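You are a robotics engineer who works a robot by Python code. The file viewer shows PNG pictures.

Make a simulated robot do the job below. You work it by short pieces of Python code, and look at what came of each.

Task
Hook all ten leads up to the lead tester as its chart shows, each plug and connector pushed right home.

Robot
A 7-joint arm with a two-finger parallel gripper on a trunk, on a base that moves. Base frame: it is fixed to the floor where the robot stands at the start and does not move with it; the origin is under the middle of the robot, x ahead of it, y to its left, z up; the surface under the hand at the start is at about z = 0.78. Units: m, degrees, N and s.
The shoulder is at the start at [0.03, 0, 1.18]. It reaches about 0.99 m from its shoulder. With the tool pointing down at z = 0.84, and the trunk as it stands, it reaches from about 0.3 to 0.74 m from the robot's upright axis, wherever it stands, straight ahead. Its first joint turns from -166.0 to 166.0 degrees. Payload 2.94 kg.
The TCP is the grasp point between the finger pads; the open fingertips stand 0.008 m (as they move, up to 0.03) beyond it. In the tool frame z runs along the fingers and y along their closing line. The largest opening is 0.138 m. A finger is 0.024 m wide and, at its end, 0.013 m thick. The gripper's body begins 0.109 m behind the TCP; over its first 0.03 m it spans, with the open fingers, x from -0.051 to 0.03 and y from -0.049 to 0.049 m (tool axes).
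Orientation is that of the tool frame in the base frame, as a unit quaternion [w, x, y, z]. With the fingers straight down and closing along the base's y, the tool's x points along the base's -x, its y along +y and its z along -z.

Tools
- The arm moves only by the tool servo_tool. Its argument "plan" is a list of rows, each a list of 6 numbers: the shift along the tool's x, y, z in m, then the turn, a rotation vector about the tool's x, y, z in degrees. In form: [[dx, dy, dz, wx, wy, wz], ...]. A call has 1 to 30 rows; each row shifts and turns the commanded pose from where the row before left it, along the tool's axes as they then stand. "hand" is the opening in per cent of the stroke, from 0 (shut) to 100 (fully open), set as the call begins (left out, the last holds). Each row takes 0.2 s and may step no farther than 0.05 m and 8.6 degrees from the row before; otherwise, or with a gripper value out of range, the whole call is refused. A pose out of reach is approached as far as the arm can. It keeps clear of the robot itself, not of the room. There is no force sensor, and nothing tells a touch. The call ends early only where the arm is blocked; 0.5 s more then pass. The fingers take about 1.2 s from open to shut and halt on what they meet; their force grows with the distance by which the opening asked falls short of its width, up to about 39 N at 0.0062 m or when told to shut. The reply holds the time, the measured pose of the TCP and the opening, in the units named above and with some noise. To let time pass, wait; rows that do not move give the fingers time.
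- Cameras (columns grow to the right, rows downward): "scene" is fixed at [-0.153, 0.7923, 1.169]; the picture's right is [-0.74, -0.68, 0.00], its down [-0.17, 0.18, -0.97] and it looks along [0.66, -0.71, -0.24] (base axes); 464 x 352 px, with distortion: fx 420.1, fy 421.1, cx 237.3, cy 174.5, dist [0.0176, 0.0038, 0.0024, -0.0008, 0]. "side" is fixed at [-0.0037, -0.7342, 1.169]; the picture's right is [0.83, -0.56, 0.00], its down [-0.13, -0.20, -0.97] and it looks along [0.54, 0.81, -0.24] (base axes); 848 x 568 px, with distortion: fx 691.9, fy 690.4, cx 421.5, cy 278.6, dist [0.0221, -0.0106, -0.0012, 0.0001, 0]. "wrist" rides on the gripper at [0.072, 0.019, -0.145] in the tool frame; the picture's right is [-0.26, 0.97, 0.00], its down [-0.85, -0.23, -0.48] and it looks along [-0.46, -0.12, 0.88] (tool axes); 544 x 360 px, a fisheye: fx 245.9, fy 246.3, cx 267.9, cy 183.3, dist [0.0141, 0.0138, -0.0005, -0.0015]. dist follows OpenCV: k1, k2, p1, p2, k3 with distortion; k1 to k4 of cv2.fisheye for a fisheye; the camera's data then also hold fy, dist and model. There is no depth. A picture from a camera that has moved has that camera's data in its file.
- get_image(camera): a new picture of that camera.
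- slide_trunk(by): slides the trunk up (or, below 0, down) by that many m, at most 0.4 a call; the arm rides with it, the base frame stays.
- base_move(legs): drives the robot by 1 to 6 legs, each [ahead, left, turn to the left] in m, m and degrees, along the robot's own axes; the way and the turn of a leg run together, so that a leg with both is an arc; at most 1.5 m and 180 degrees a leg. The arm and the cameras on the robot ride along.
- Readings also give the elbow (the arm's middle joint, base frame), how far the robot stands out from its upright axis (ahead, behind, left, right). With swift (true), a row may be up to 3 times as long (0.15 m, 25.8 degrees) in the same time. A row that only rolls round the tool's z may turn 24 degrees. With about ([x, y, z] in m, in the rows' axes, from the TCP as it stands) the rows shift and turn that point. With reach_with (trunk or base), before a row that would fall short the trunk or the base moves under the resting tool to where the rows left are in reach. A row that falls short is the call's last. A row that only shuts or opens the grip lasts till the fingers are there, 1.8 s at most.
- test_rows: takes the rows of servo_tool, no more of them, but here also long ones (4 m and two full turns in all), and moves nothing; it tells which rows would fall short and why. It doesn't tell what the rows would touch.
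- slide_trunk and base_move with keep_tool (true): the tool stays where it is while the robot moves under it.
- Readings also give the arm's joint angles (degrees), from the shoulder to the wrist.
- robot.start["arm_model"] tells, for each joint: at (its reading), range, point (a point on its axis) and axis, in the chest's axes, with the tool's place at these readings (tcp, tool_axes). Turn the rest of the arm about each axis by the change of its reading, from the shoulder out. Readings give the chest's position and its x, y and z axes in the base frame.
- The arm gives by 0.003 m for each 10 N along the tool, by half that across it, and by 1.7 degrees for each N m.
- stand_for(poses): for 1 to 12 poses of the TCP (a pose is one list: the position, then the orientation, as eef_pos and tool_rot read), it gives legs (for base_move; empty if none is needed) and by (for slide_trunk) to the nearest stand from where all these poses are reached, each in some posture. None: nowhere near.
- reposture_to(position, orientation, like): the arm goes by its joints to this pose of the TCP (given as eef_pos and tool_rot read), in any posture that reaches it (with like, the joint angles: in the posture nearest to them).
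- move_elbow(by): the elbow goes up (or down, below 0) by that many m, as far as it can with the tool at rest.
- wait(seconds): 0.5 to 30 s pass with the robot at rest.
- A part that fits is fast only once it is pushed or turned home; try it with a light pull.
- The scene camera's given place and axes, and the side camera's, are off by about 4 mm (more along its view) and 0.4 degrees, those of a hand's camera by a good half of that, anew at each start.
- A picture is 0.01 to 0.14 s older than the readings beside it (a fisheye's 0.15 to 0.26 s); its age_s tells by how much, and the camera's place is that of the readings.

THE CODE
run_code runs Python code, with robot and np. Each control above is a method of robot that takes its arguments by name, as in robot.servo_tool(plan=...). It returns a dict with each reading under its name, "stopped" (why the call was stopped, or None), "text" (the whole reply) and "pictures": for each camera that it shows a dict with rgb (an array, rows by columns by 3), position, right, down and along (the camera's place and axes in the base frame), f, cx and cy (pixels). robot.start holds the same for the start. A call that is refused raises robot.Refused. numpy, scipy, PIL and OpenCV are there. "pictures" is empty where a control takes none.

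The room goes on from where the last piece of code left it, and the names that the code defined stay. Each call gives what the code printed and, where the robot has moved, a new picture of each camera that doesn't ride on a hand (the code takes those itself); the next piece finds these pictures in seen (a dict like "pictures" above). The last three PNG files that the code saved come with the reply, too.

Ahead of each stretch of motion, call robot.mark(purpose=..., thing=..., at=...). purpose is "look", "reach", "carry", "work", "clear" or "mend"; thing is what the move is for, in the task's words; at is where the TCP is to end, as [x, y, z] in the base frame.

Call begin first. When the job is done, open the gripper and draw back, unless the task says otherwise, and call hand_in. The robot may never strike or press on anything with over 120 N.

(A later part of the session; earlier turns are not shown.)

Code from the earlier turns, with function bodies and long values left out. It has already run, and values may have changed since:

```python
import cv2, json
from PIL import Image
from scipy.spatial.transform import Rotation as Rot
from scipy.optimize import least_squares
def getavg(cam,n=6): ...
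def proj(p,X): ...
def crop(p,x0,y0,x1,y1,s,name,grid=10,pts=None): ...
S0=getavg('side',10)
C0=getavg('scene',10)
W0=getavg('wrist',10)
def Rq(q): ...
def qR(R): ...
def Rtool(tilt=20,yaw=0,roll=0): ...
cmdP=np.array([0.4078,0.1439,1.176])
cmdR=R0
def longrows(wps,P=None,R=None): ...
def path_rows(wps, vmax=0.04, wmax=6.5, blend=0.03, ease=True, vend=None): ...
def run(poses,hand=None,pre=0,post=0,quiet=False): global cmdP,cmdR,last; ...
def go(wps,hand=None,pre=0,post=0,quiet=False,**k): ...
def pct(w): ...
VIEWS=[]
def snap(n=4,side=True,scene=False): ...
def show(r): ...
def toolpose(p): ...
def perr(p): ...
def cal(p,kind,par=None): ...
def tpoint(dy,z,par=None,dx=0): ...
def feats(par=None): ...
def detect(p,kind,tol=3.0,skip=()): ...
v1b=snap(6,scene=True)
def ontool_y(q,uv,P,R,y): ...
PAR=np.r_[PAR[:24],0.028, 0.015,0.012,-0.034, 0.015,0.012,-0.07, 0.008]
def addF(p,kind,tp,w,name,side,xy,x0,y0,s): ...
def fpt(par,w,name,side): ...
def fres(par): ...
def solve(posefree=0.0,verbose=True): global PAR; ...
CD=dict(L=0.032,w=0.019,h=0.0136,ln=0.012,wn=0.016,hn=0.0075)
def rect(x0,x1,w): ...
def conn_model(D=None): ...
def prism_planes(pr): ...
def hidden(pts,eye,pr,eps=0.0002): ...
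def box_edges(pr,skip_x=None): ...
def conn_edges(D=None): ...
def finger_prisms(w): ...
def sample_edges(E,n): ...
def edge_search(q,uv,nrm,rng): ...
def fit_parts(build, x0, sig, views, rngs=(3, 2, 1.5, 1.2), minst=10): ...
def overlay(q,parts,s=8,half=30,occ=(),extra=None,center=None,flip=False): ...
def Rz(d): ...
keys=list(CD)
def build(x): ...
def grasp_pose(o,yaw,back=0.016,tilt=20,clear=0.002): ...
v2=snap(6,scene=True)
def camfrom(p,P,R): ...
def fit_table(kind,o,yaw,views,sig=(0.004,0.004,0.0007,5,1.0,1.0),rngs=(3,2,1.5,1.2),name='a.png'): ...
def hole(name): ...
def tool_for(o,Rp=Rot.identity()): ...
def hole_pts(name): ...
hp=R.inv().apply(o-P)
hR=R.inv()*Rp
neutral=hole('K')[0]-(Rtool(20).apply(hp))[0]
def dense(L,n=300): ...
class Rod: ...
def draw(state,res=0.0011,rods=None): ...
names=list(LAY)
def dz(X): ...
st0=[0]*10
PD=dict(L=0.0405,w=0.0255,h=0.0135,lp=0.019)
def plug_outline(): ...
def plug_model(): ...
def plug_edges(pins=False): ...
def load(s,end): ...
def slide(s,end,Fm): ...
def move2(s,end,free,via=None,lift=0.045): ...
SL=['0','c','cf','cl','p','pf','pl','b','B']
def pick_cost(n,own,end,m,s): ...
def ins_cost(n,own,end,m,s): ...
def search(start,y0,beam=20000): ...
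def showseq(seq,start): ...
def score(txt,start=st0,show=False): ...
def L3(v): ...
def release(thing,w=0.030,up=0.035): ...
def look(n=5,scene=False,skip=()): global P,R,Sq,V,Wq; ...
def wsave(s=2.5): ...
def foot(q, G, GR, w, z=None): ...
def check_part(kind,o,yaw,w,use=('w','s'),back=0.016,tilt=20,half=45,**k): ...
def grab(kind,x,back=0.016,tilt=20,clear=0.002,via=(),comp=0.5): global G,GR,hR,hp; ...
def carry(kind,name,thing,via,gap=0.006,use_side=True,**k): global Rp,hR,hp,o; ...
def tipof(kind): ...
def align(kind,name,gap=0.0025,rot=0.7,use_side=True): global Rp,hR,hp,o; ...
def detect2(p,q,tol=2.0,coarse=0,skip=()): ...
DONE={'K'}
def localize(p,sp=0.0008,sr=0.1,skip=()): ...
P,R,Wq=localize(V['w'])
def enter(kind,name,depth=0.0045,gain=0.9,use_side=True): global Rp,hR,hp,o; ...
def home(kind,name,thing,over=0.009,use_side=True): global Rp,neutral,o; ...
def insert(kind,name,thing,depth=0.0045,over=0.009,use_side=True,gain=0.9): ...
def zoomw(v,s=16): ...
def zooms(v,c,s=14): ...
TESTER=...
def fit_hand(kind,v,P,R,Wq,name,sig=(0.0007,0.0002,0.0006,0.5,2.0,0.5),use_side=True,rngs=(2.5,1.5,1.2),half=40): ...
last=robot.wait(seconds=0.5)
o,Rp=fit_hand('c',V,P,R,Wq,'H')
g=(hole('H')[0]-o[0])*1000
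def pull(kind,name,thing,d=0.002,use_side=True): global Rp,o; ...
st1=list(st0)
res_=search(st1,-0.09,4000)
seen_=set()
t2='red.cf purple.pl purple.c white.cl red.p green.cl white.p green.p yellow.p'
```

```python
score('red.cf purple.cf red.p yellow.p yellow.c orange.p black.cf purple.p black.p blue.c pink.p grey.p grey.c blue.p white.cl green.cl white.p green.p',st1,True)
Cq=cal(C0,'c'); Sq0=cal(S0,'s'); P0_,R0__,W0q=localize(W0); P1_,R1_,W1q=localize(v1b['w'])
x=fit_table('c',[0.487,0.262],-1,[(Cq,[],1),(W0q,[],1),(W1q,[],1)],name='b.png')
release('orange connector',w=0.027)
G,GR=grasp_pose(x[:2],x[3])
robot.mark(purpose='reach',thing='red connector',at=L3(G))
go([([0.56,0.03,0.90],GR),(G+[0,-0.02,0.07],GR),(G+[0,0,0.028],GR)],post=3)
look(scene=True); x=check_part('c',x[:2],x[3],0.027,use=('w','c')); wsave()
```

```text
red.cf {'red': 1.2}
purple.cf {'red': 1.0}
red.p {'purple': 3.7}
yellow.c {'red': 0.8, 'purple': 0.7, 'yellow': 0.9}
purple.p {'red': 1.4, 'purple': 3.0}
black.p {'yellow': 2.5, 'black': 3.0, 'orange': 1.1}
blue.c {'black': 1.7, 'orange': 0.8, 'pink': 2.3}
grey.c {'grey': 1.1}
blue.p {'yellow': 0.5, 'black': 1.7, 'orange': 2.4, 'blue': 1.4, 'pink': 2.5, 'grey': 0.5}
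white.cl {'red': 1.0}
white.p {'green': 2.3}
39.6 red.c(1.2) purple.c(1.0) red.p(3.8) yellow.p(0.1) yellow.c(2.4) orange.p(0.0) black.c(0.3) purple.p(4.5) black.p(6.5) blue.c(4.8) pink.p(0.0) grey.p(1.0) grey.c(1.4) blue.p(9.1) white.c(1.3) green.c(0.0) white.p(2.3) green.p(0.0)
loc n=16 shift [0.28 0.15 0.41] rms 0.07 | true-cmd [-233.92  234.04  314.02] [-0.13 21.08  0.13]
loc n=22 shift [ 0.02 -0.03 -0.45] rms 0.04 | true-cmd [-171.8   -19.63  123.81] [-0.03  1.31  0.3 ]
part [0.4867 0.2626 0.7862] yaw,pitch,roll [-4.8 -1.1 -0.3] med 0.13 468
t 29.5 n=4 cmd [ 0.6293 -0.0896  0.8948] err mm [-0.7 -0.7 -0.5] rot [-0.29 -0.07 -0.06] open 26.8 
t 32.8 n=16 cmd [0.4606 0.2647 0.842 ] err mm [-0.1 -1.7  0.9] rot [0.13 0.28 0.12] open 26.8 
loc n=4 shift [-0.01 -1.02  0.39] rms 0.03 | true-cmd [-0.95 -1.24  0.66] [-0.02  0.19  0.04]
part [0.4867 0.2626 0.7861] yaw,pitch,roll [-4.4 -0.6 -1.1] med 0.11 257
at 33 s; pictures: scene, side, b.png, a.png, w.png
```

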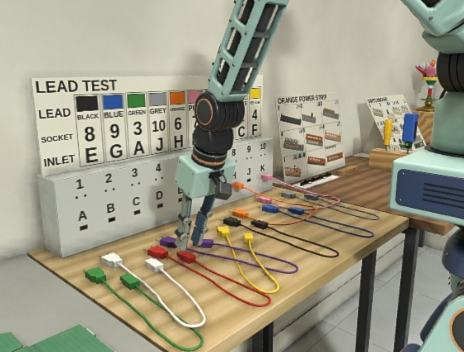

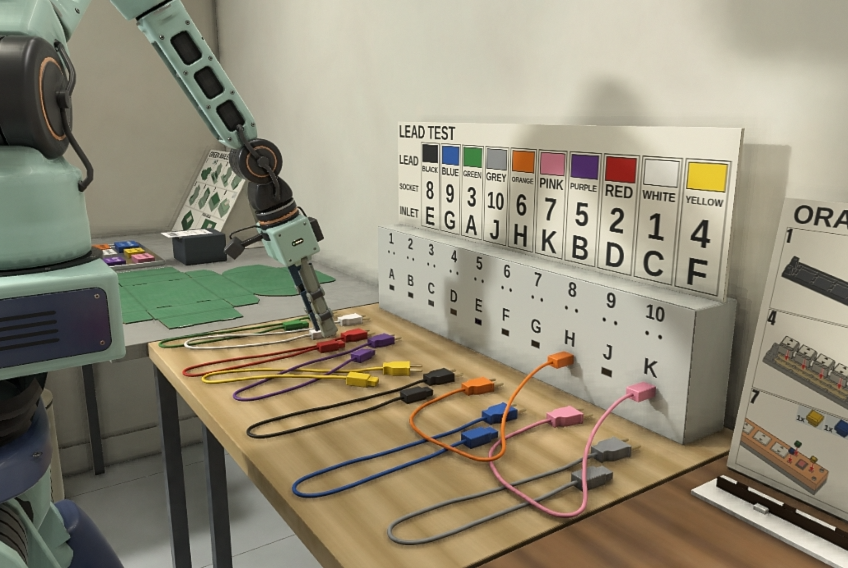

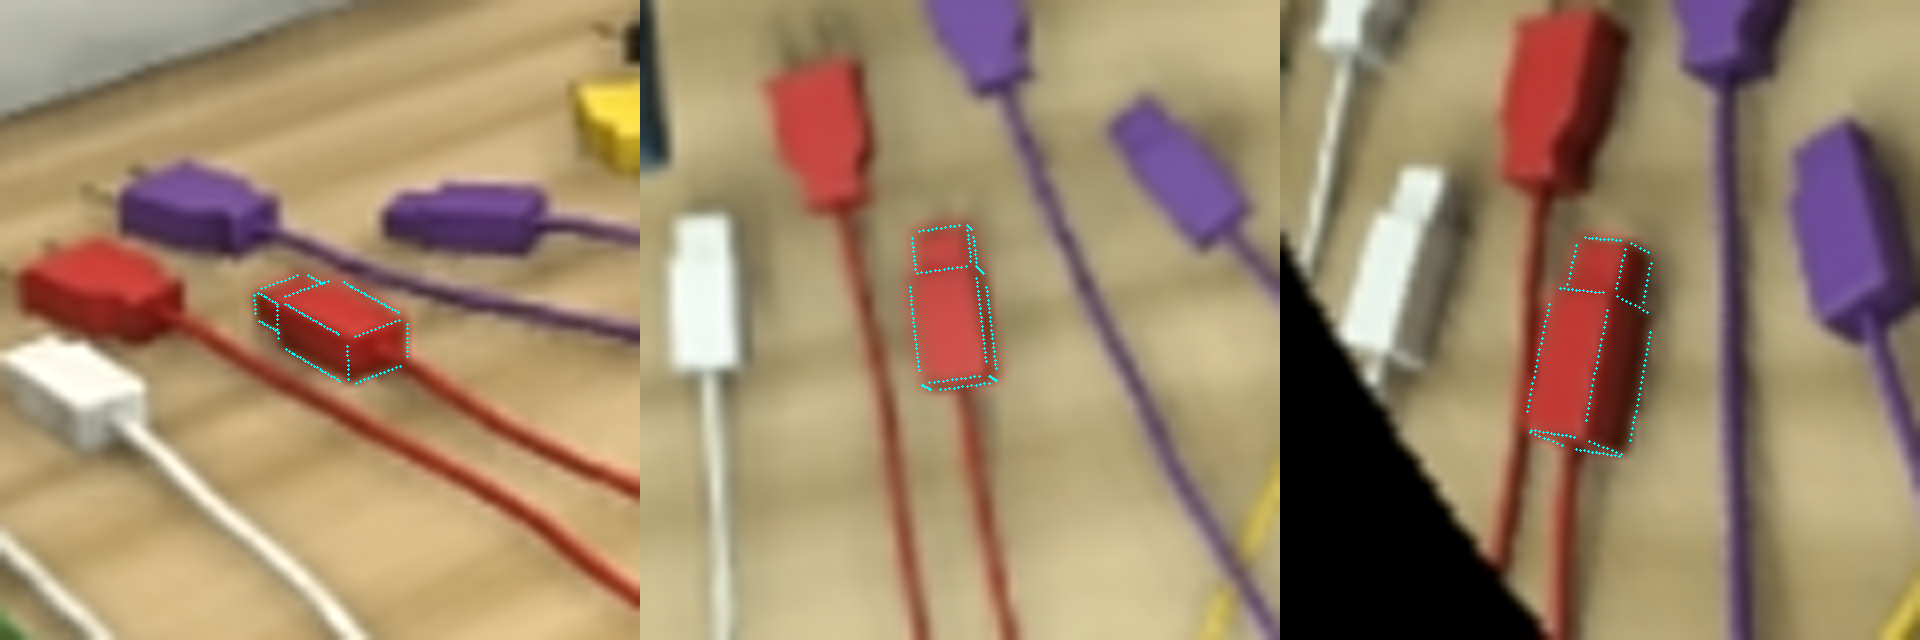

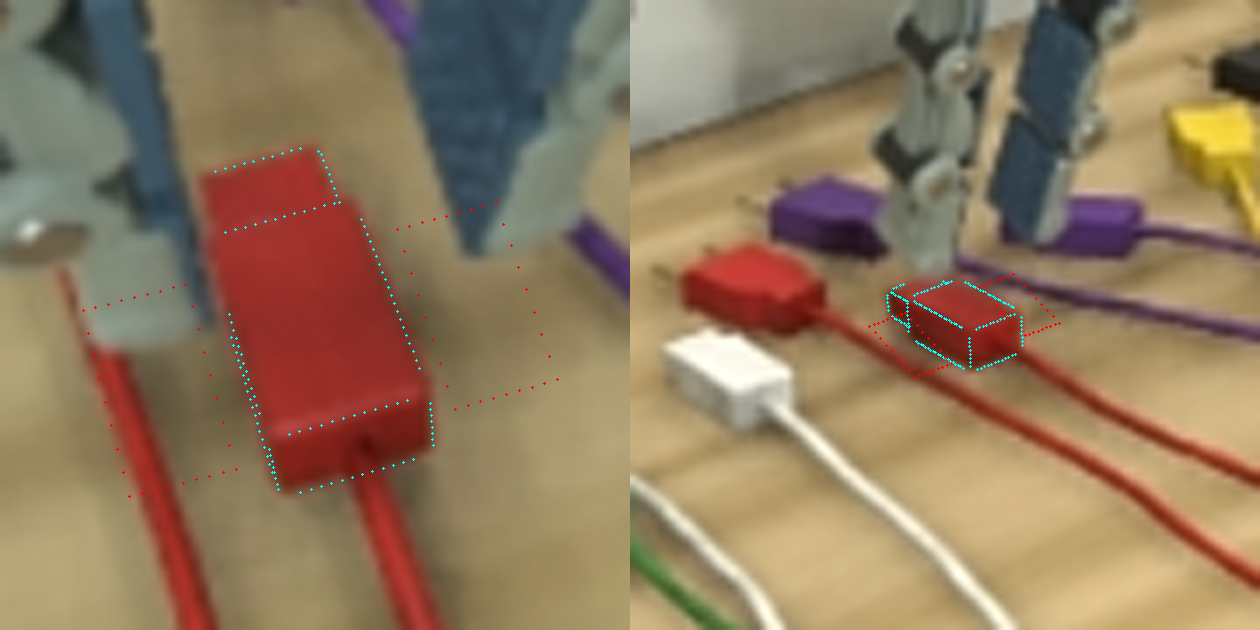

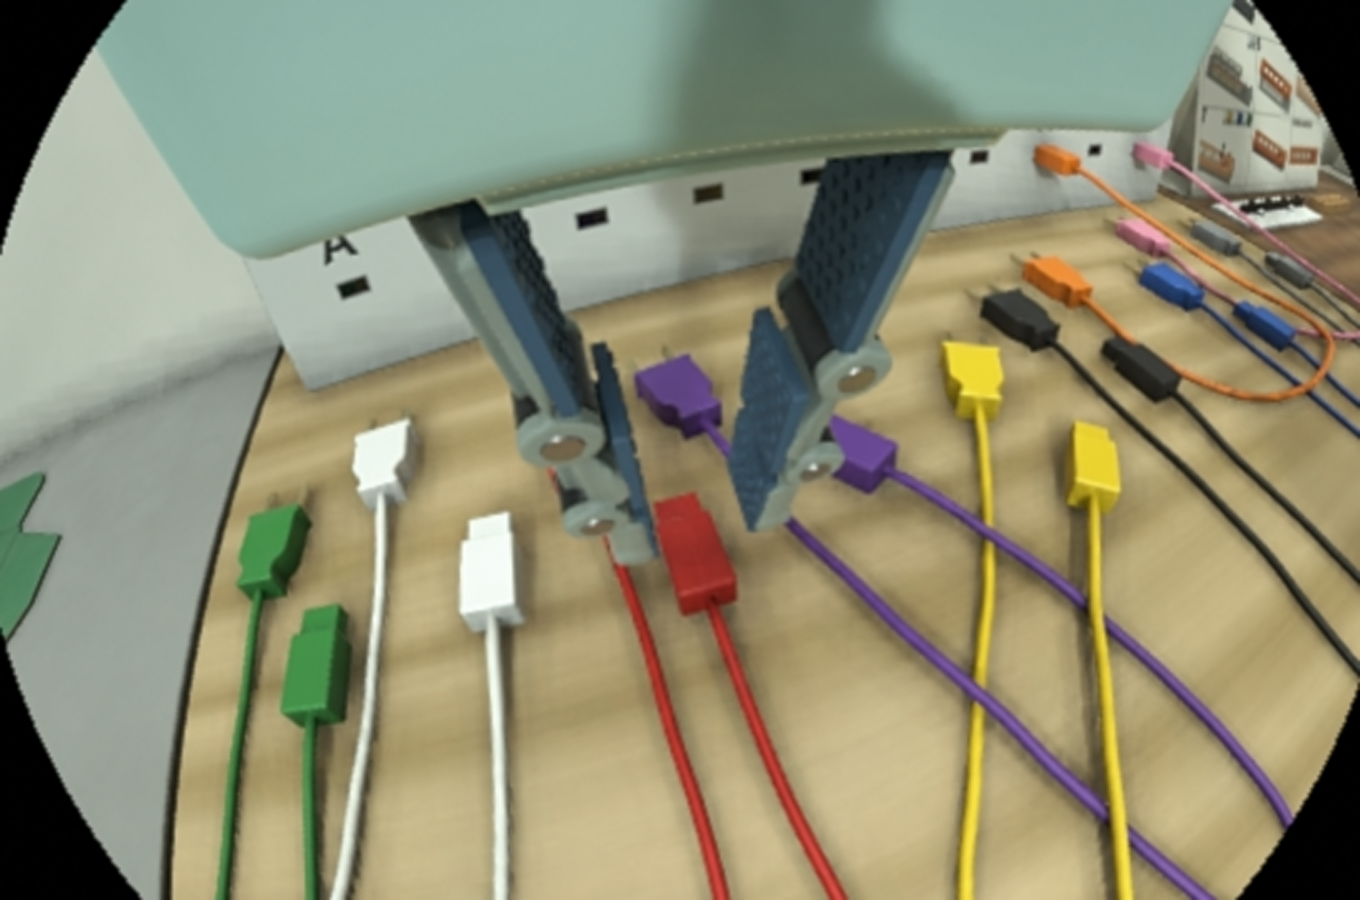

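```python
def grab(kind,x,back=0.016,tilt=20,clear=0.002,via=(),comp=0.7,dy=0.0):
    global hp,hR,G,GR
    G,GR=grasp_pose(x[:2],x[3],back,tilt,clear); G=G+Rz(x[3]).apply([0,dy,0])
    e=(P-cmdP)*comp
    go(list(via)+[(G-e,GR)],vmax=0.02,blend=0.008)
    run([],hand=0,pre=1)
    look(4)
    hp=R.inv().apply(x[:3]-P); hp[1]=0; hR=Rtool(tilt).inv()
    print('hp',hp)
def carry(kind,name,thing,via,gap=0.005,use_side=True,**k):
    global o,Rp,hp,hR
    ln=CD['ln'] if kind=='c' else PD['lp']
    Tp,TR=tool_for(hole(name)-[ln+gap,0,0])
    robot.mark(purpose='carry',thing=thing,at=L3(Tp))
    go(via(Tp,TR)+[(Tp-[0.02,0,0],TR),(Tp,TR)],post=4,**k)
    look(6); o,Rp=fit_hand(kind,V,P,R,Wq,name,use_side=use_side); wsave()
grab('c',x,dy=-0.002)
carry('c','D','red connector to inlet D',lambda Tp,TR:[(cmdP+[0.01,0,0.045],cmdR),(np.array([0.56,0.235,Tp[2]]),TR)])
```

```text
t 34.2 n=4 cmd [0.4611 0.2635 0.8136] err mm [-0.1 -0.4  1. ] rot [0.04 0.06 0.2 ] open 26.8 
t 34.9 n=1 cmd [0.4611 0.2635 0.8136] err mm [ 0.3 -0.4  1.1] rot [-0.05  0.06  0.06] open 19.7 
loc n=0 shift [0. 0. 0.] rms -1.00 | true-cmd [-1.09 -0.38  0.86] [-0.03  0.12  0.16]
hp [-0.0154  0.      0.0357]
t 37.4 n=12 cmd [0.6262 0.1808 0.8624] err mm [-1.3 -2.4 -0.5] rot [-0.04 -0.04  0.23] open 19.7 
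loc n=22 shift [ 0.13 -1.42 -0.47] rms 0.05 | true-cmd [-1.11 -1.06 -0.54] [-0.15  0.15  0.09]
  inhand change [-1.94  0.12  1.15] [-0.5   1.53  0.01] med 0.14 114 | tip-hole [-8.14 -1.2  -0.25] ypr [-0.42  1.69 -0.14] | rigid [-6.18 -1.07 -0.64]
at 37 s; pictures: scene, side, a.png, w.png
```

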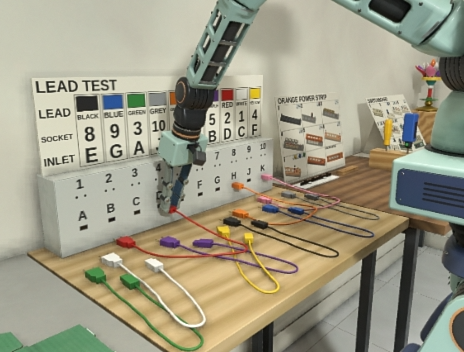

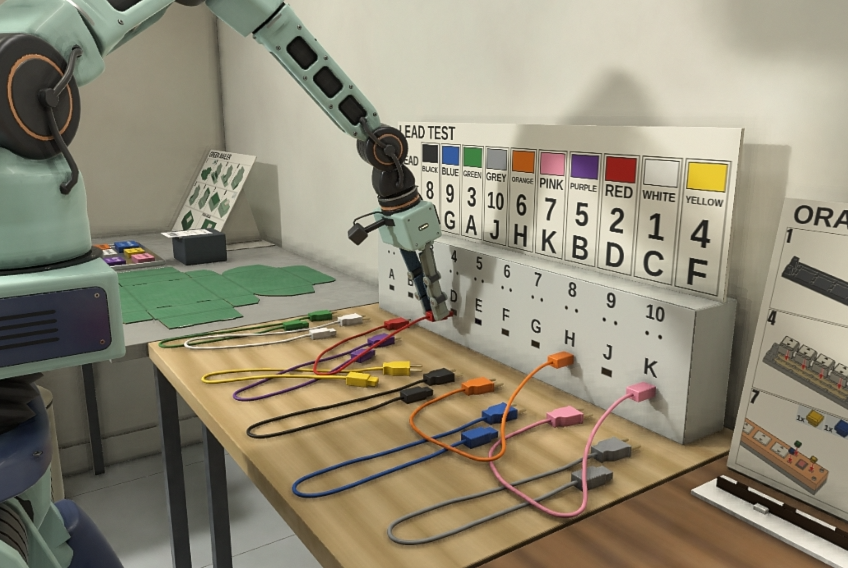

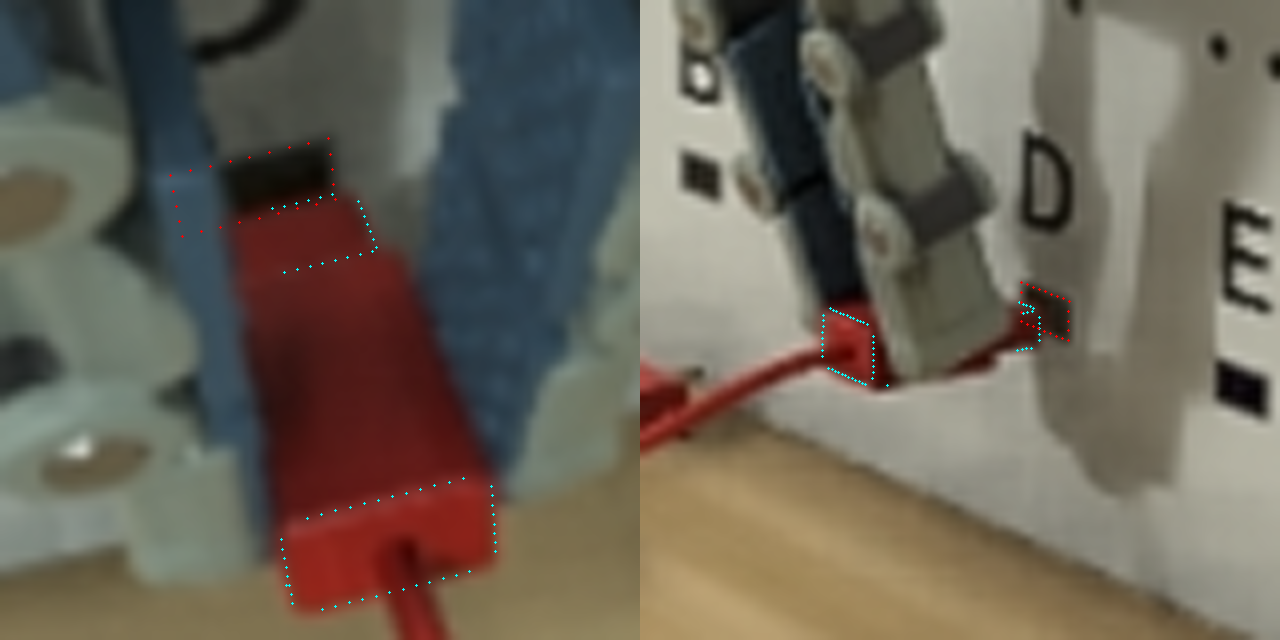

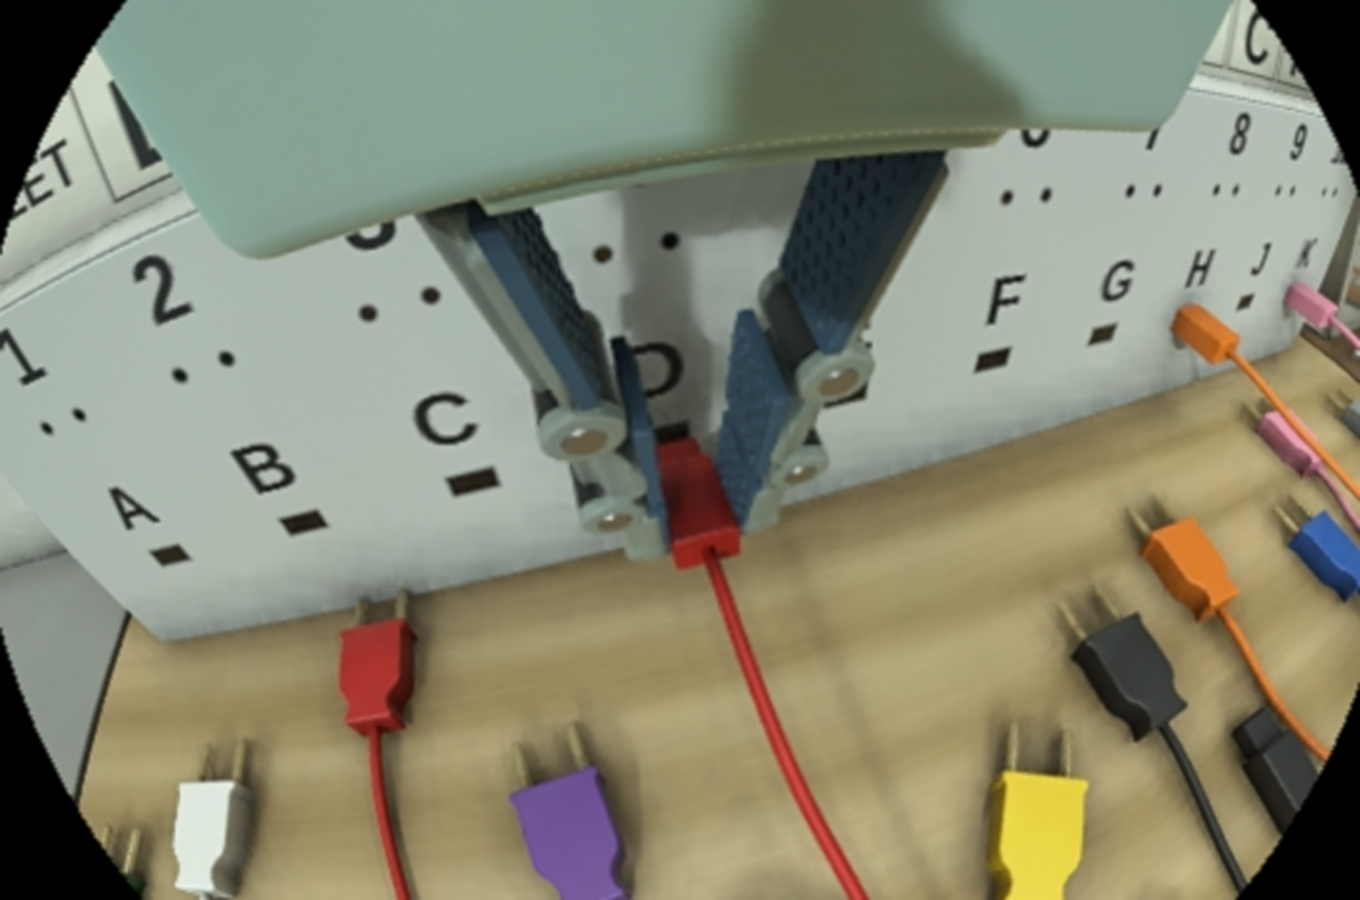

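```python
YCC=np.array([[0.299,0.587,0.114],[-0.169,-0.331,0.5],[0.5,-0.419,-0.081]],np.float32)*np.array([[1.5],[0.6],[0.6]],np.float32)
def edge_search(q,uv,nrm,rng):
    img=q.get('f32',q['rgb']).astype(np.float32)
    s=np.arange(-rng-1,rng+1.01,0.25)
    X=(uv[:,0,None]+nrm[:,0,None]*s).astype(np.float32); Y=(uv[:,1,None]+nrm[:,1,None]*s).astype(np.float32)
    pr=cv2.remap(img,X,Y,cv2.INTER_CUBIC)@YCC.T
    g=np.linalg.norm(pr[:,4:]-pr[:,:-4],axis=2); ss=s[2:-2]
    off=np.zeros(len(uv)); st=np.zeros(len(uv))
    for i in range(len(uv)):
        gi=g[i]; pk=np.where((gi[1:-1]>=gi[:-2])&(gi[1:-1]>gi[2:]))[0]+1
        if len(pk)==0: continue
        k=pk[np.argmax(gi[pk]*np.exp(-0.5*(ss[pk]/(rng*0.8))**2))]
        den=gi[k-1]-2*gi[k]+gi[k+1]
        off[i]=ss[k]+(0.125*(gi[k-1]-gi[k+1])/den if den<0 else 0); st[i]=gi[k]
    return off,st
def fit_parts(build,x0,sig,views,rngs=(3,2,1.5,1.2),minst=7,corr=2.0):
    x=np.array(x0,float); x0=x.copy(); sig=np.array(sig,float)
    ns=[[max(1,int(np.linalg.norm(b-a)/0.0015)) for a,b in E] for P,R,E,M in build(x)]
    for rng in rngs:
        data=[]
        for j,(P,R,E,M) in enumerate(build(x)):
            pts,tan=sample_edges(E,ns[j]); W=P+R.apply(pts)
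            for q,occ,wt in views:
                eye=R.inv().apply(q['position']-P); vis=np.ones(len(pts),bool)
                for pr in M: vis&=~hidden(pts,eye,pr)
                for Po,Ro,prs in occ:
                    pl=Ro.inv().apply(W-Po); el=Ro.inv().apply(q['position']-Po)
                    for pr in prs: vis&=~hidden(pl,el,pr,-0.0005)
                uv=proj(q,W); t2=proj(q,W+R.apply(tan)*0.001)-uv; ln=np.linalg.norm(t2,axis=1); t2/=ln[:,None]
                H,Wd=q['rgb'].shape[:2]
                vis&=(uv[:,0]>4)&(uv[:,0]<Wd-4)&(uv[:,1]>4)&(uv[:,1]<H-4)
                if not vis.any(): continue
                nrm=np.stack([-t2[:,1],t2[:,0]],1); idx=np.where(vis)[0]
                off,st=edge_search(q,uv[idx],nrm[idx],rng); ok=st>minst; idx=idx[ok]
                if len(idx): data.append((j,q,idx,uv[idx]+nrm[idx]*off[ok,None],nrm[idx],wt*np.minimum(st[ok]/25,1)*np.sqrt(np.minimum(ln[idx]*1.2,1))))
        def raw(x):
            B=build(x); Ws=[P+R.apply(sample_edges(E,ns[j])[0]) for j,(P,R,E,M) in enumerate(B)]
            return np.concatenate([((proj(q,Ws[j][idx])-t)*n).sum(1) for j,q,idx,t,n,w in data]+[np.zeros(0)])
        ww=np.concatenate([d[5] for d in data]+[np.zeros(0)])
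        def res(x):
            e=raw(x)/(0.3*max(1,rng/1.3)); return np.r_[np.sign(e)*np.sqrt(np.log1p(e**2))*ww/corr,(x-x0)/sig]
        s=least_squares(res,x,x_scale=sig,max_nfev=12); x=s.x
    sd=np.sqrt(np.diag(np.linalg.inv(s.jac.T@s.jac)))
    e=raw(x); return x,sd,float(np.median(np.abs(e))) if len(e) else -1,len(e)
# seated connectors as a check
def build(x):
    D=dict(CD); D.update(L=x[0],w=x[1],h=x[2]); E=conn_edges(D)[:12]; M=conn_model(D)
    return [(hole(k)+[0,x[3],x[4]],Rot.identity(),E,M) for k in 'KH']
vH=VIEWS[-4]; DONE_=set(DONE); DONE.discard('H'); _,_,WH=localize(vH['w']); DONE.add('H')
x_,sd,med,n=fit_parts(build,[0.031,0.019,0.013,0,0],[.002]*5,[(Sq,[TESTER],1),(Wq,[TESTER],1)],rngs=(2,1.5,1.2))
print(np.round(x_*1000,2),np.round(sd*1000,2),med,n)
def build(x):
    D=dict(zip(keys,x[:6])); E=conn_edges(D); M=conn_model(D)
    return [(np.array([x[7+3*j],x[8+3*j],x[6]+D['h']/2]),Rz(x[9+3*j]),E,M) for j in range(4)]
P2,R2,W2q=localize(v2['w'])
x0=[0.031,0.019,0.013,0.0125,0.016,0.008,0.78, 0.5279,-0.2799,-3.9, 0.5476,-0.1925,1, 0.4875,-0.1372,0, 0.5197,-0.0506,1.4]
x_,sd,med,n=fit_parts(build,x0,[.003]*7+[.005,.005,8]*4,[(Sq0,[],1),(W1q,[],1),(W2q,[(P2,R2,finger_prisms(0.03))],1)],rngs=(1.5,1.2,1.0))
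print(np.round(x_[:7]*1000,2),np.round(sd[:7]*1000,2),med,n)
```

```text
loc n=14 shift [-0.54 -0.82 -0.28] rms 0.09 | true-cmd [  17.08 -271.75   -0.72] [ 0.07 -1.42 -0.16]
[31.15 19.62 12.61  0.49 -0.58] [0.19 0.33 0.19 0.15 0.1 ] 0.2183840142264419 393
loc n=9 shift [-0.11  0.29  0.13] rms 0.06 | true-cmd [-103.14 -372.48  -18.29] [-0.21  0.19  0.75]
[ 30.75  19.27  12.86  12.91  15.99   8.02 779.58] [0.22 0.1  0.11 0.25 0.17 0.23 0.09] 0.21984866972131428 1739
at 37 s; pictures: none, as the robot has not moved
```

```python
CD.update(w=0.0194,ln=0.0128)
SIGH=(0.0015,0.00015,0.0003,0.4,0.8,0.4)
def fit_hand(kind,v,P,R,Wq,name,sig=None,use_side=True,rngs=(2.5,1.5,1.2),half=40):
    sig=SIGH if sig is None else sig
    E,M=(conn_edges(),conn_model()) if kind=='c' else (plug_edges(),plug_model())
    occ=[(P,R,finger_prisms(last['opening'])),TESTER]
    o0=P+R.apply(hp); R0_=R*hR; c=np.array([0.016,0,0])
    def build(x):
        Rr=R0_*Rot.from_euler('ZYX',x[3:6],degrees=True)
        return [(o0+x[:3]-R0_.apply(c)+Rr.apply(c),Rr,E,M)]
    views=[(Wq,occ,1)]+([(cal(v['s'],'s'),occ,0.5)] if use_side else [])
    x,sd,med,n=fit_parts(build,np.zeros(6),sig,views,rngs)
    o,Rp=build(x)[0][:2]
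    ln=CD['ln'] if kind=='c' else PD['lp']
    tip=o+Rp.apply([ln,0,0])
    print('  inhand change',np.round(x[:3]*1000,2),np.round(x[3:],2),'med %.2f'%med,n,'| tip-hole',np.round((tip-hole(name))*1000,2),'ypr',np.round(Rp.as_euler('ZYX',degrees=True),2),'| rigid',np.round((o0+R0_.apply([ln,0,0])-hole(name))*1000,2))
    ex=hole_pts(name)
    if kind=='p': ex=np.vstack([ex]+[o+Rp.apply([[ln*t,s*0.0095,0] for t in (0.5,0.75,1)]) for s in (1,-1)])
    ims=[overlay(Wq,build(x),8,half,occ,ex,flip=True,center=o),overlay(cal(v['s'],'s'),build(x),8,half,occ,ex,center=o)]
    Image.fromarray(np.hstack(ims)).save('a.png')
    return o,Rp
SIG2=(0.0006,0.00015,0.0002,0.3,0.6,0.3)
def enter(kind,name,depth=0.0055,gain=0.9,use_side=True):
    global o,Rp,hp,hR
    hp=R.inv().apply(o-P); hR=R.inv()*Rp
    e=tipof(kind)-hole(name)+[0,0,0.0002]; p0=cmdP-np.array([0,e[1],e[2]])*gain; D=depth-e[0]
    x1=max(-e[0]-0.004,0.0003); xs=[x1,max(x1+0.0003,-e[0]-0.0015)]; n=int(np.ceil((D-xs[-1])/0.003)); xs+=list(np.linspace(xs[-1],D,n+1)[1:])
    run([(p0+[d_,0,0],cmdR) for d_ in xs],post=2)
    look(4); o,Rp=fit_hand(kind,V,P,R,Wq,name,use_side=use_side,sig=SIG2)
    return (tipof(kind)-hole(name))[0]
def home(kind,name,thing,over=0.009,use_side=True):
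    global o,Rp,neutral
    neutral=hole(name)[0]-(cmdR.apply(hp))[0]
    p0=cmdP.copy(); D=neutral+over-p0[0]; n=int(np.ceil(D/0.0045))
    run([(p0+[d_,0,0],cmdR) for d_ in np.linspace(0,D,n+1)[1:]],post=3)
    look(4); o,Rp=fit_hand(kind,V,P,R,Wq,name,use_side=use_side,sig=SIG2)
    g=(hole(name)[0]-o[0])*1000; print('pressed: gap %.2f'%g); return g
def pull(kind,name,thing,d=0.0022,use_side=True):
    global o,Rp
    p0=cmdP.copy(); nt=P[0]
    robot.mark(purpose='work',thing='light pull on the '+thing,at=L3([nt-d,p0[1],p0[2]]))
    run([(np.array([xx,p0[1],p0[2]]),cmdR) for xx in ((p0[0]+nt)/2,nt,nt-d)],post=3)
    look(4); o,Rp=fit_hand(kind,V,P,R,Wq,name,use_side=use_side,sig=SIG2)
    g=(hole(name)[0]-o[0])*1000; print('pulled: gap %.2f'%g,'moved back %.2f'%((nt-P[0])*1000)); return g
def insert(kind,name,thing,depth=0.0055,over=0.009,use_side=True,gain=0.9):
    robot.mark(purpose='work',thing='push the %s into %s %s'%(thing,'inlet' if kind=='c' else 'socket',name),at=L3(tool_for(hole(name))[0]))
    d=enter(kind,name,depth,gain,use_side)
    if d<0.0015: print('NOT ENTERED',d); return False
    g=home(kind,name,thing,over,use_side)
    if g>0.8: print('NOT HOME'); return False
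    g=pull(kind,name,thing,use_side=use_side)
    DONE.add(name); wsave(); return True
o,Rp=fit_hand('c',V,P,R,Wq,'D')
insert('c','D','red connector')
```

```text
inhand change [-0.96 -0.01  0.06] [-0.23  0.86  0.03] med 0.30 115 | tip-hole [-6.85 -1.19 -1.02] ypr [-0.14  1.01 -0.12] | rigid [-5.88 -1.07 -0.64]
t 38.9 n=7 cmd [0.6385 0.1819 0.8632] err mm [-1.8  0.   0. ] rot [-0.13  0.42  0.09] open 19.7 
loc n=20 shift [-0.92  0.51 -0.86] rms 0.15 | true-cmd [-3.07 -0.62 -0.57] [-0.18  0.51  0.07]
  inhand change [-0.03  0.    0.03] [-0.03  0.31  0.01] med 0.26 91 | tip-hole [ 3.33  0.28 -0.67] ypr [-0.19  1.67 -0.15] | rigid [ 3.36  0.29 -0.55]
t 40.5 n=7 cmd [0.6536 0.1819 0.8632] err mm [-6.8 -1.4 -0.3] rot [-0.15  1.24  0.21] open 19.7 
loc n=21 shift [-0.39 -0.7  -0.69] rms 0.06 | true-cmd [-8.18 -0.71 -0.24] [-0.23  1.21  0.12]
  inhand change [0.06 0.02 0.02] [-0.05  0.25  0.02] med 0.21 78 | tip-hole [13.07  0.2  -0.79] ypr [-0.16  2.31 -0.19] | rigid [13.01  0.21 -0.69]
pressed: gap -0.28
t 41.8 n=6 cmd [0.6432 0.1819 0.8632] err mm [ 3.1 -1.4 -0.8] rot [0.   0.19 0.  ] open 19.7 
loc n=21 shift [-0.97 -0.1  -0.94] rms 0.07 | true-cmd [ 1.7  -0.74 -0.75] [-0.17  0.24  0.11]
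  inhand change [0.04 0.01 0.02] [-0.04  0.31  0.01] med 0.21 79 | tip-hole [13.04  0.19 -0.69] ypr [-0.16  1.4  -0.13] | rigid [13.    0.2  -0.56]
pulled: gap -0.24 moved back 0.50
at 42 s; pictures: scene, side, a.png, w.png
```

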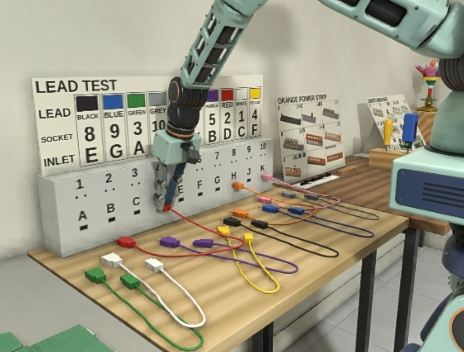

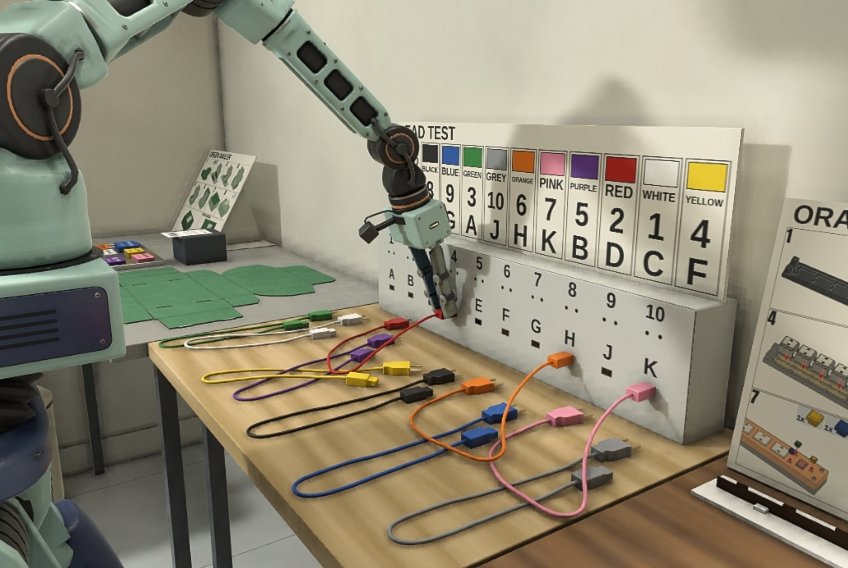

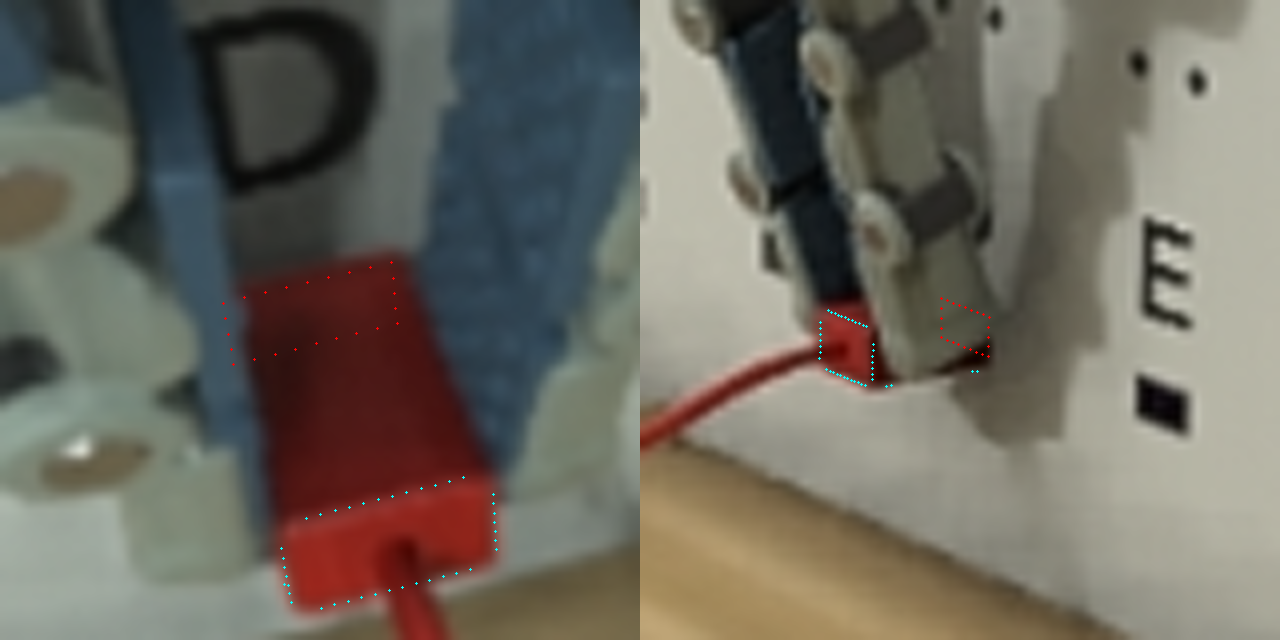

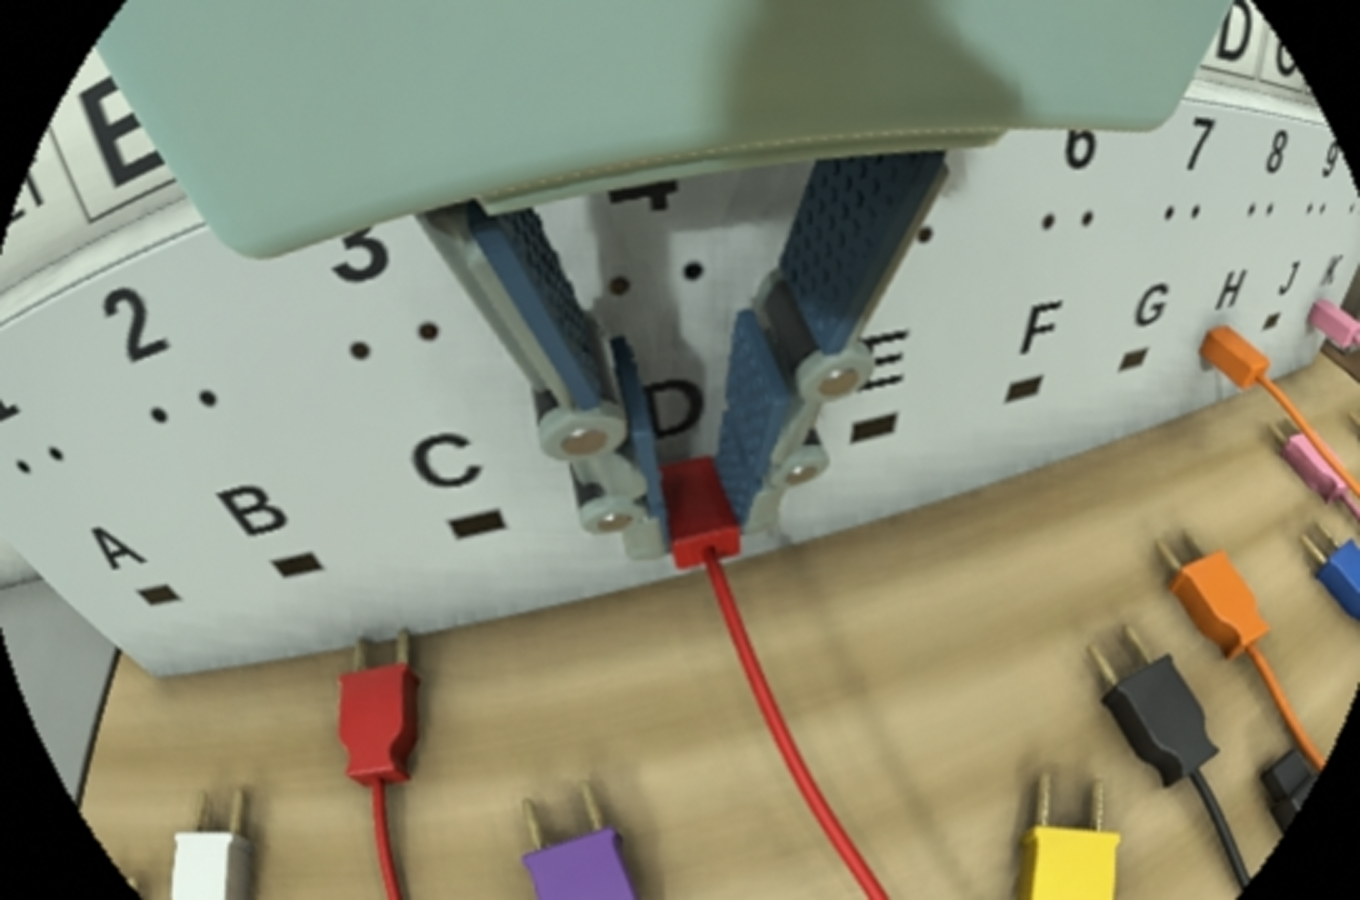

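```python
def overview(sbox=(190,290,680,560),cbox=(60,170,400,352),ss=3.2,cs=4.6):
    global Cv,Sv
    Cv=cal(getavg('scene',8),'c'); Sv=cal(getavg('side',6),'s')
    crop(Sv,*sbox,ss,'b.png',20); crop(Cv,*cbox,cs,'c.png',20)
overview((270,295,480,410),(90,195,290,290),7.5,8)
x=fit_table('c',[0.506,0.1945],22,[(Cv,[],1),(Sv,[],1)])
```

```text
part [0.5083 0.1986 0.7869] yaw,pitch,roll [26.1  0.9  0.2] med 0.31 299
at 42 s; pictures: b.png, c.png, a.png
```

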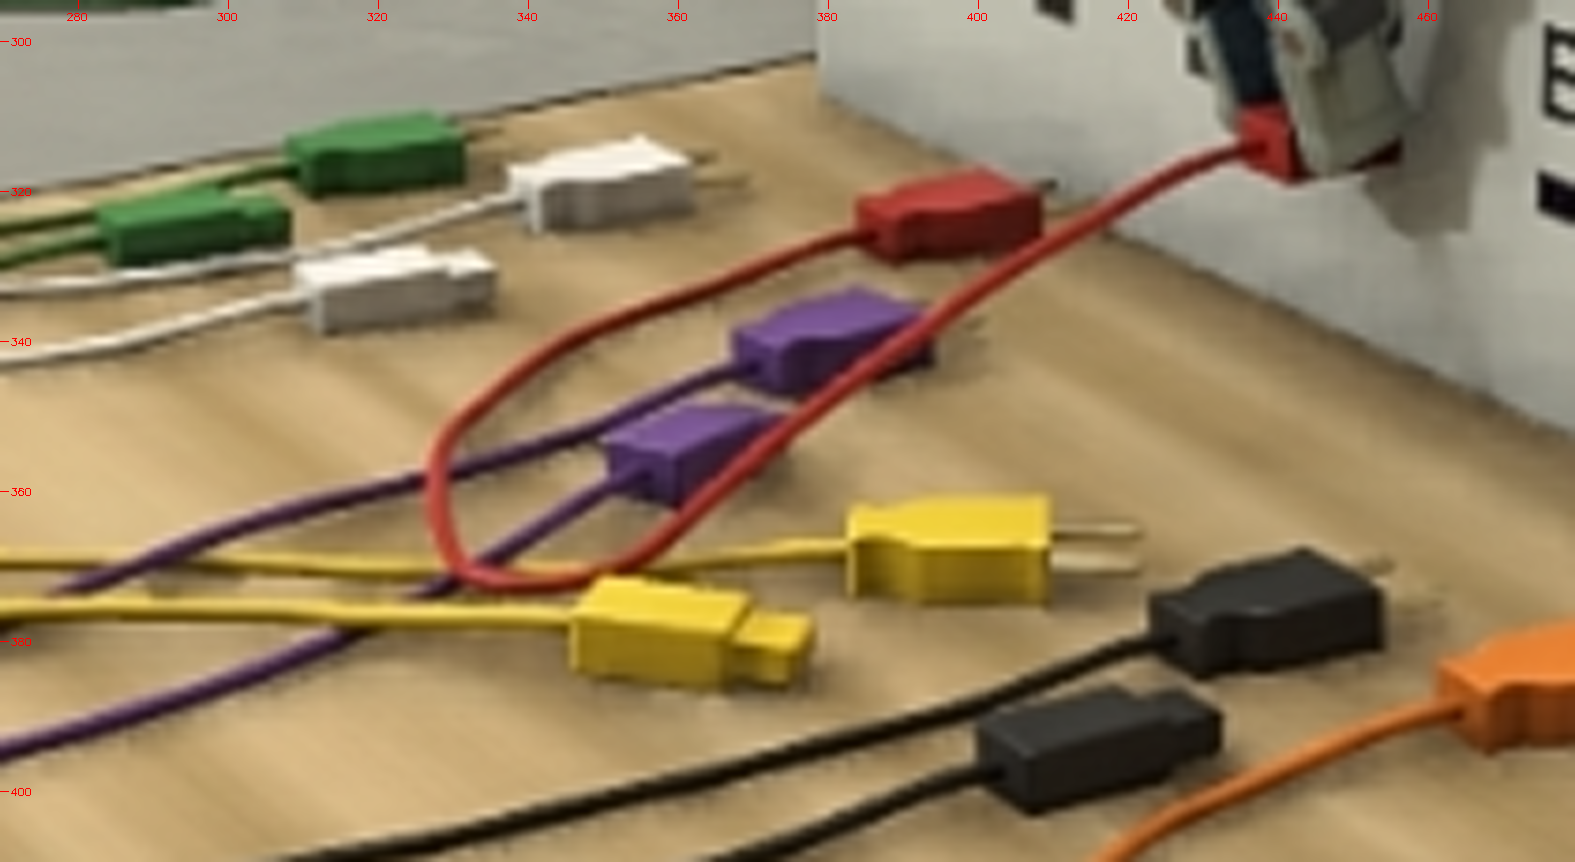

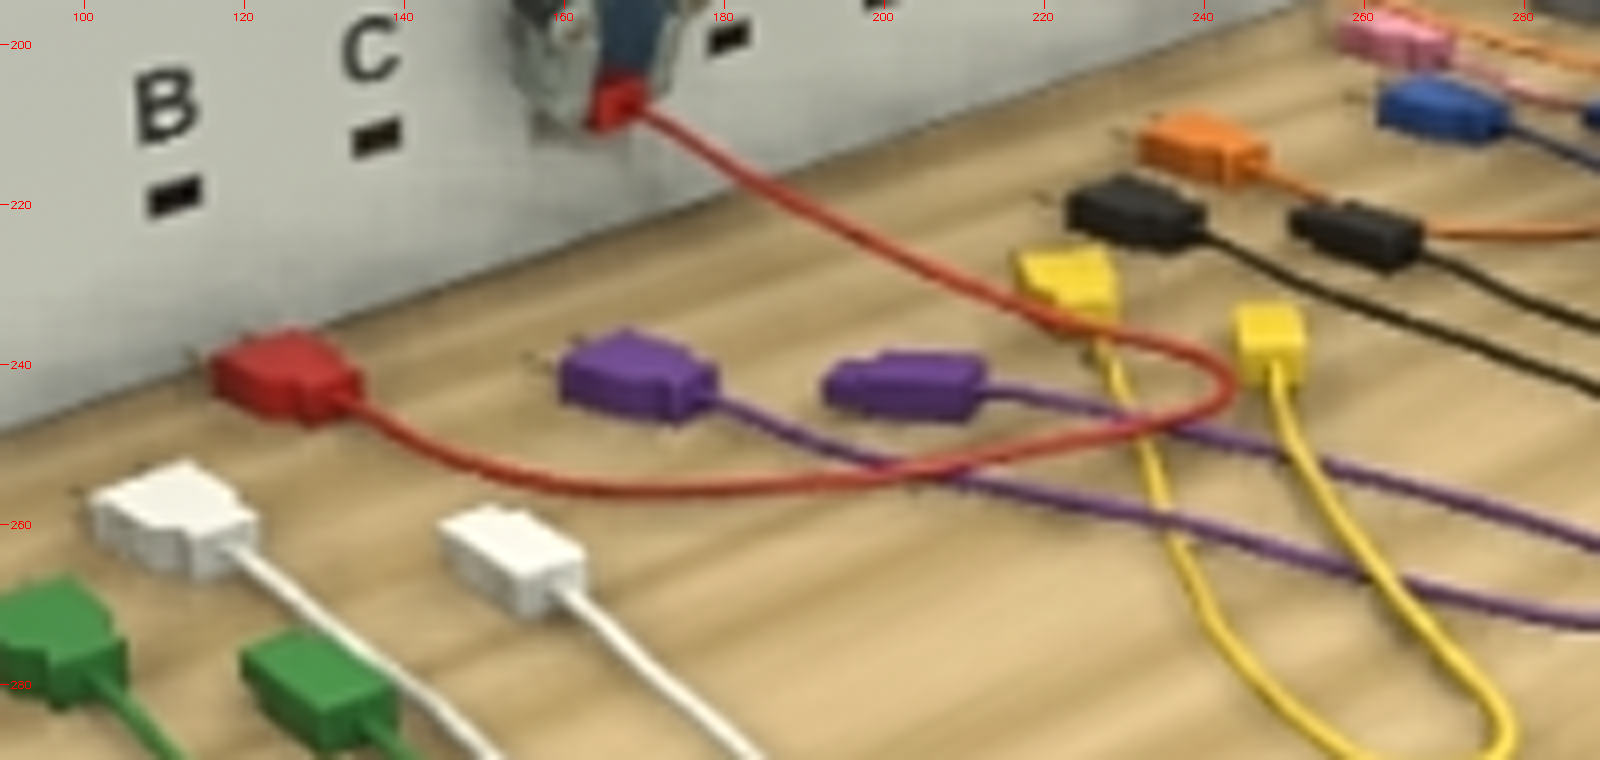

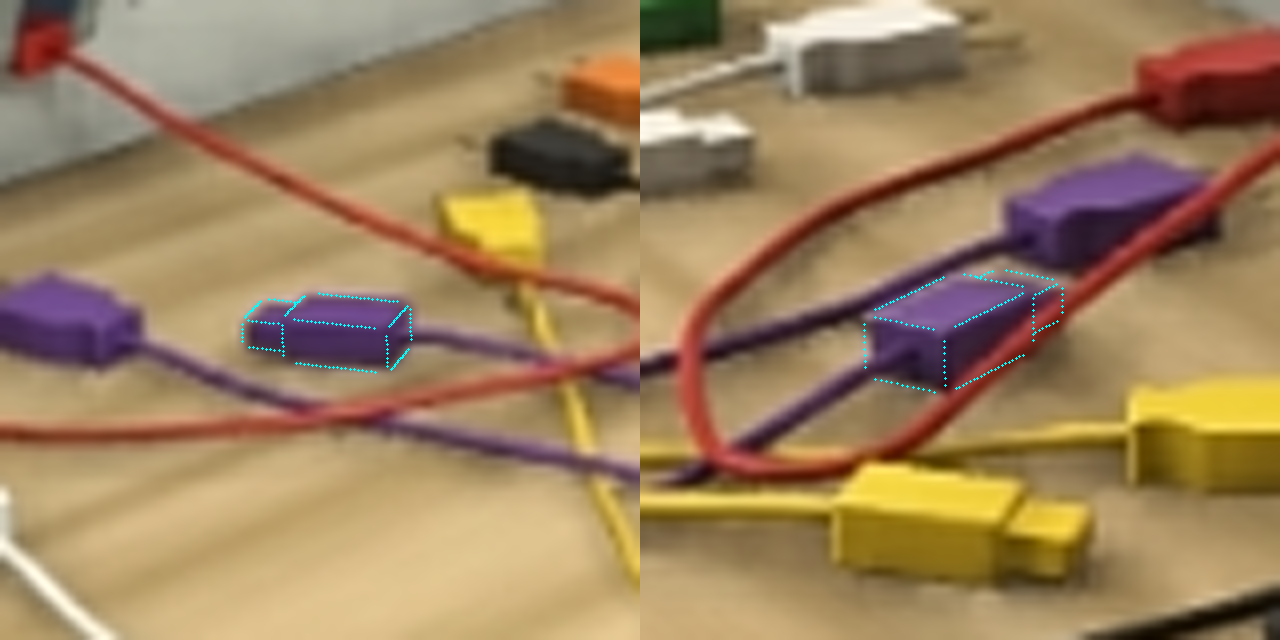

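```python
release('red connector',w=0.029)
G,GR=grasp_pose(x[:2],x[3])
robot.mark(purpose='reach',thing='purple connector',at=L3(G))
go([(G+[0.02,0,0.07],GR),(G+[0,0,0.028],GR)],post=3)
look(scene=True); x=check_part('c',x[:2],x[3],0.029,use=('w','c')); wsave()
```

```text
t 43.3 n=4 cmd [0.6313 0.1819 0.8961] err mm [-0.2 -1.9  0.4] rot [0.   0.08 0.  ] open 28.8 
t 45.4 n=10 cmd [0.4848 0.1871 0.842 ] err mm [-0.4  0.3  0.2] rot [-0.03 -0.11  0.14] open 28.8 
loc n=6 shift [-0.03  0.12 -0.48] rms 0.04 | true-cmd [-0.96  0.28  0.26] [-0.07 -0.03  0.17]
part [0.509  0.1975 0.7862] yaw,pitch,roll [25.9  1.4 -1.1] med 0.26 287
at 45 s; pictures: scene, side, a.png, w.png
```

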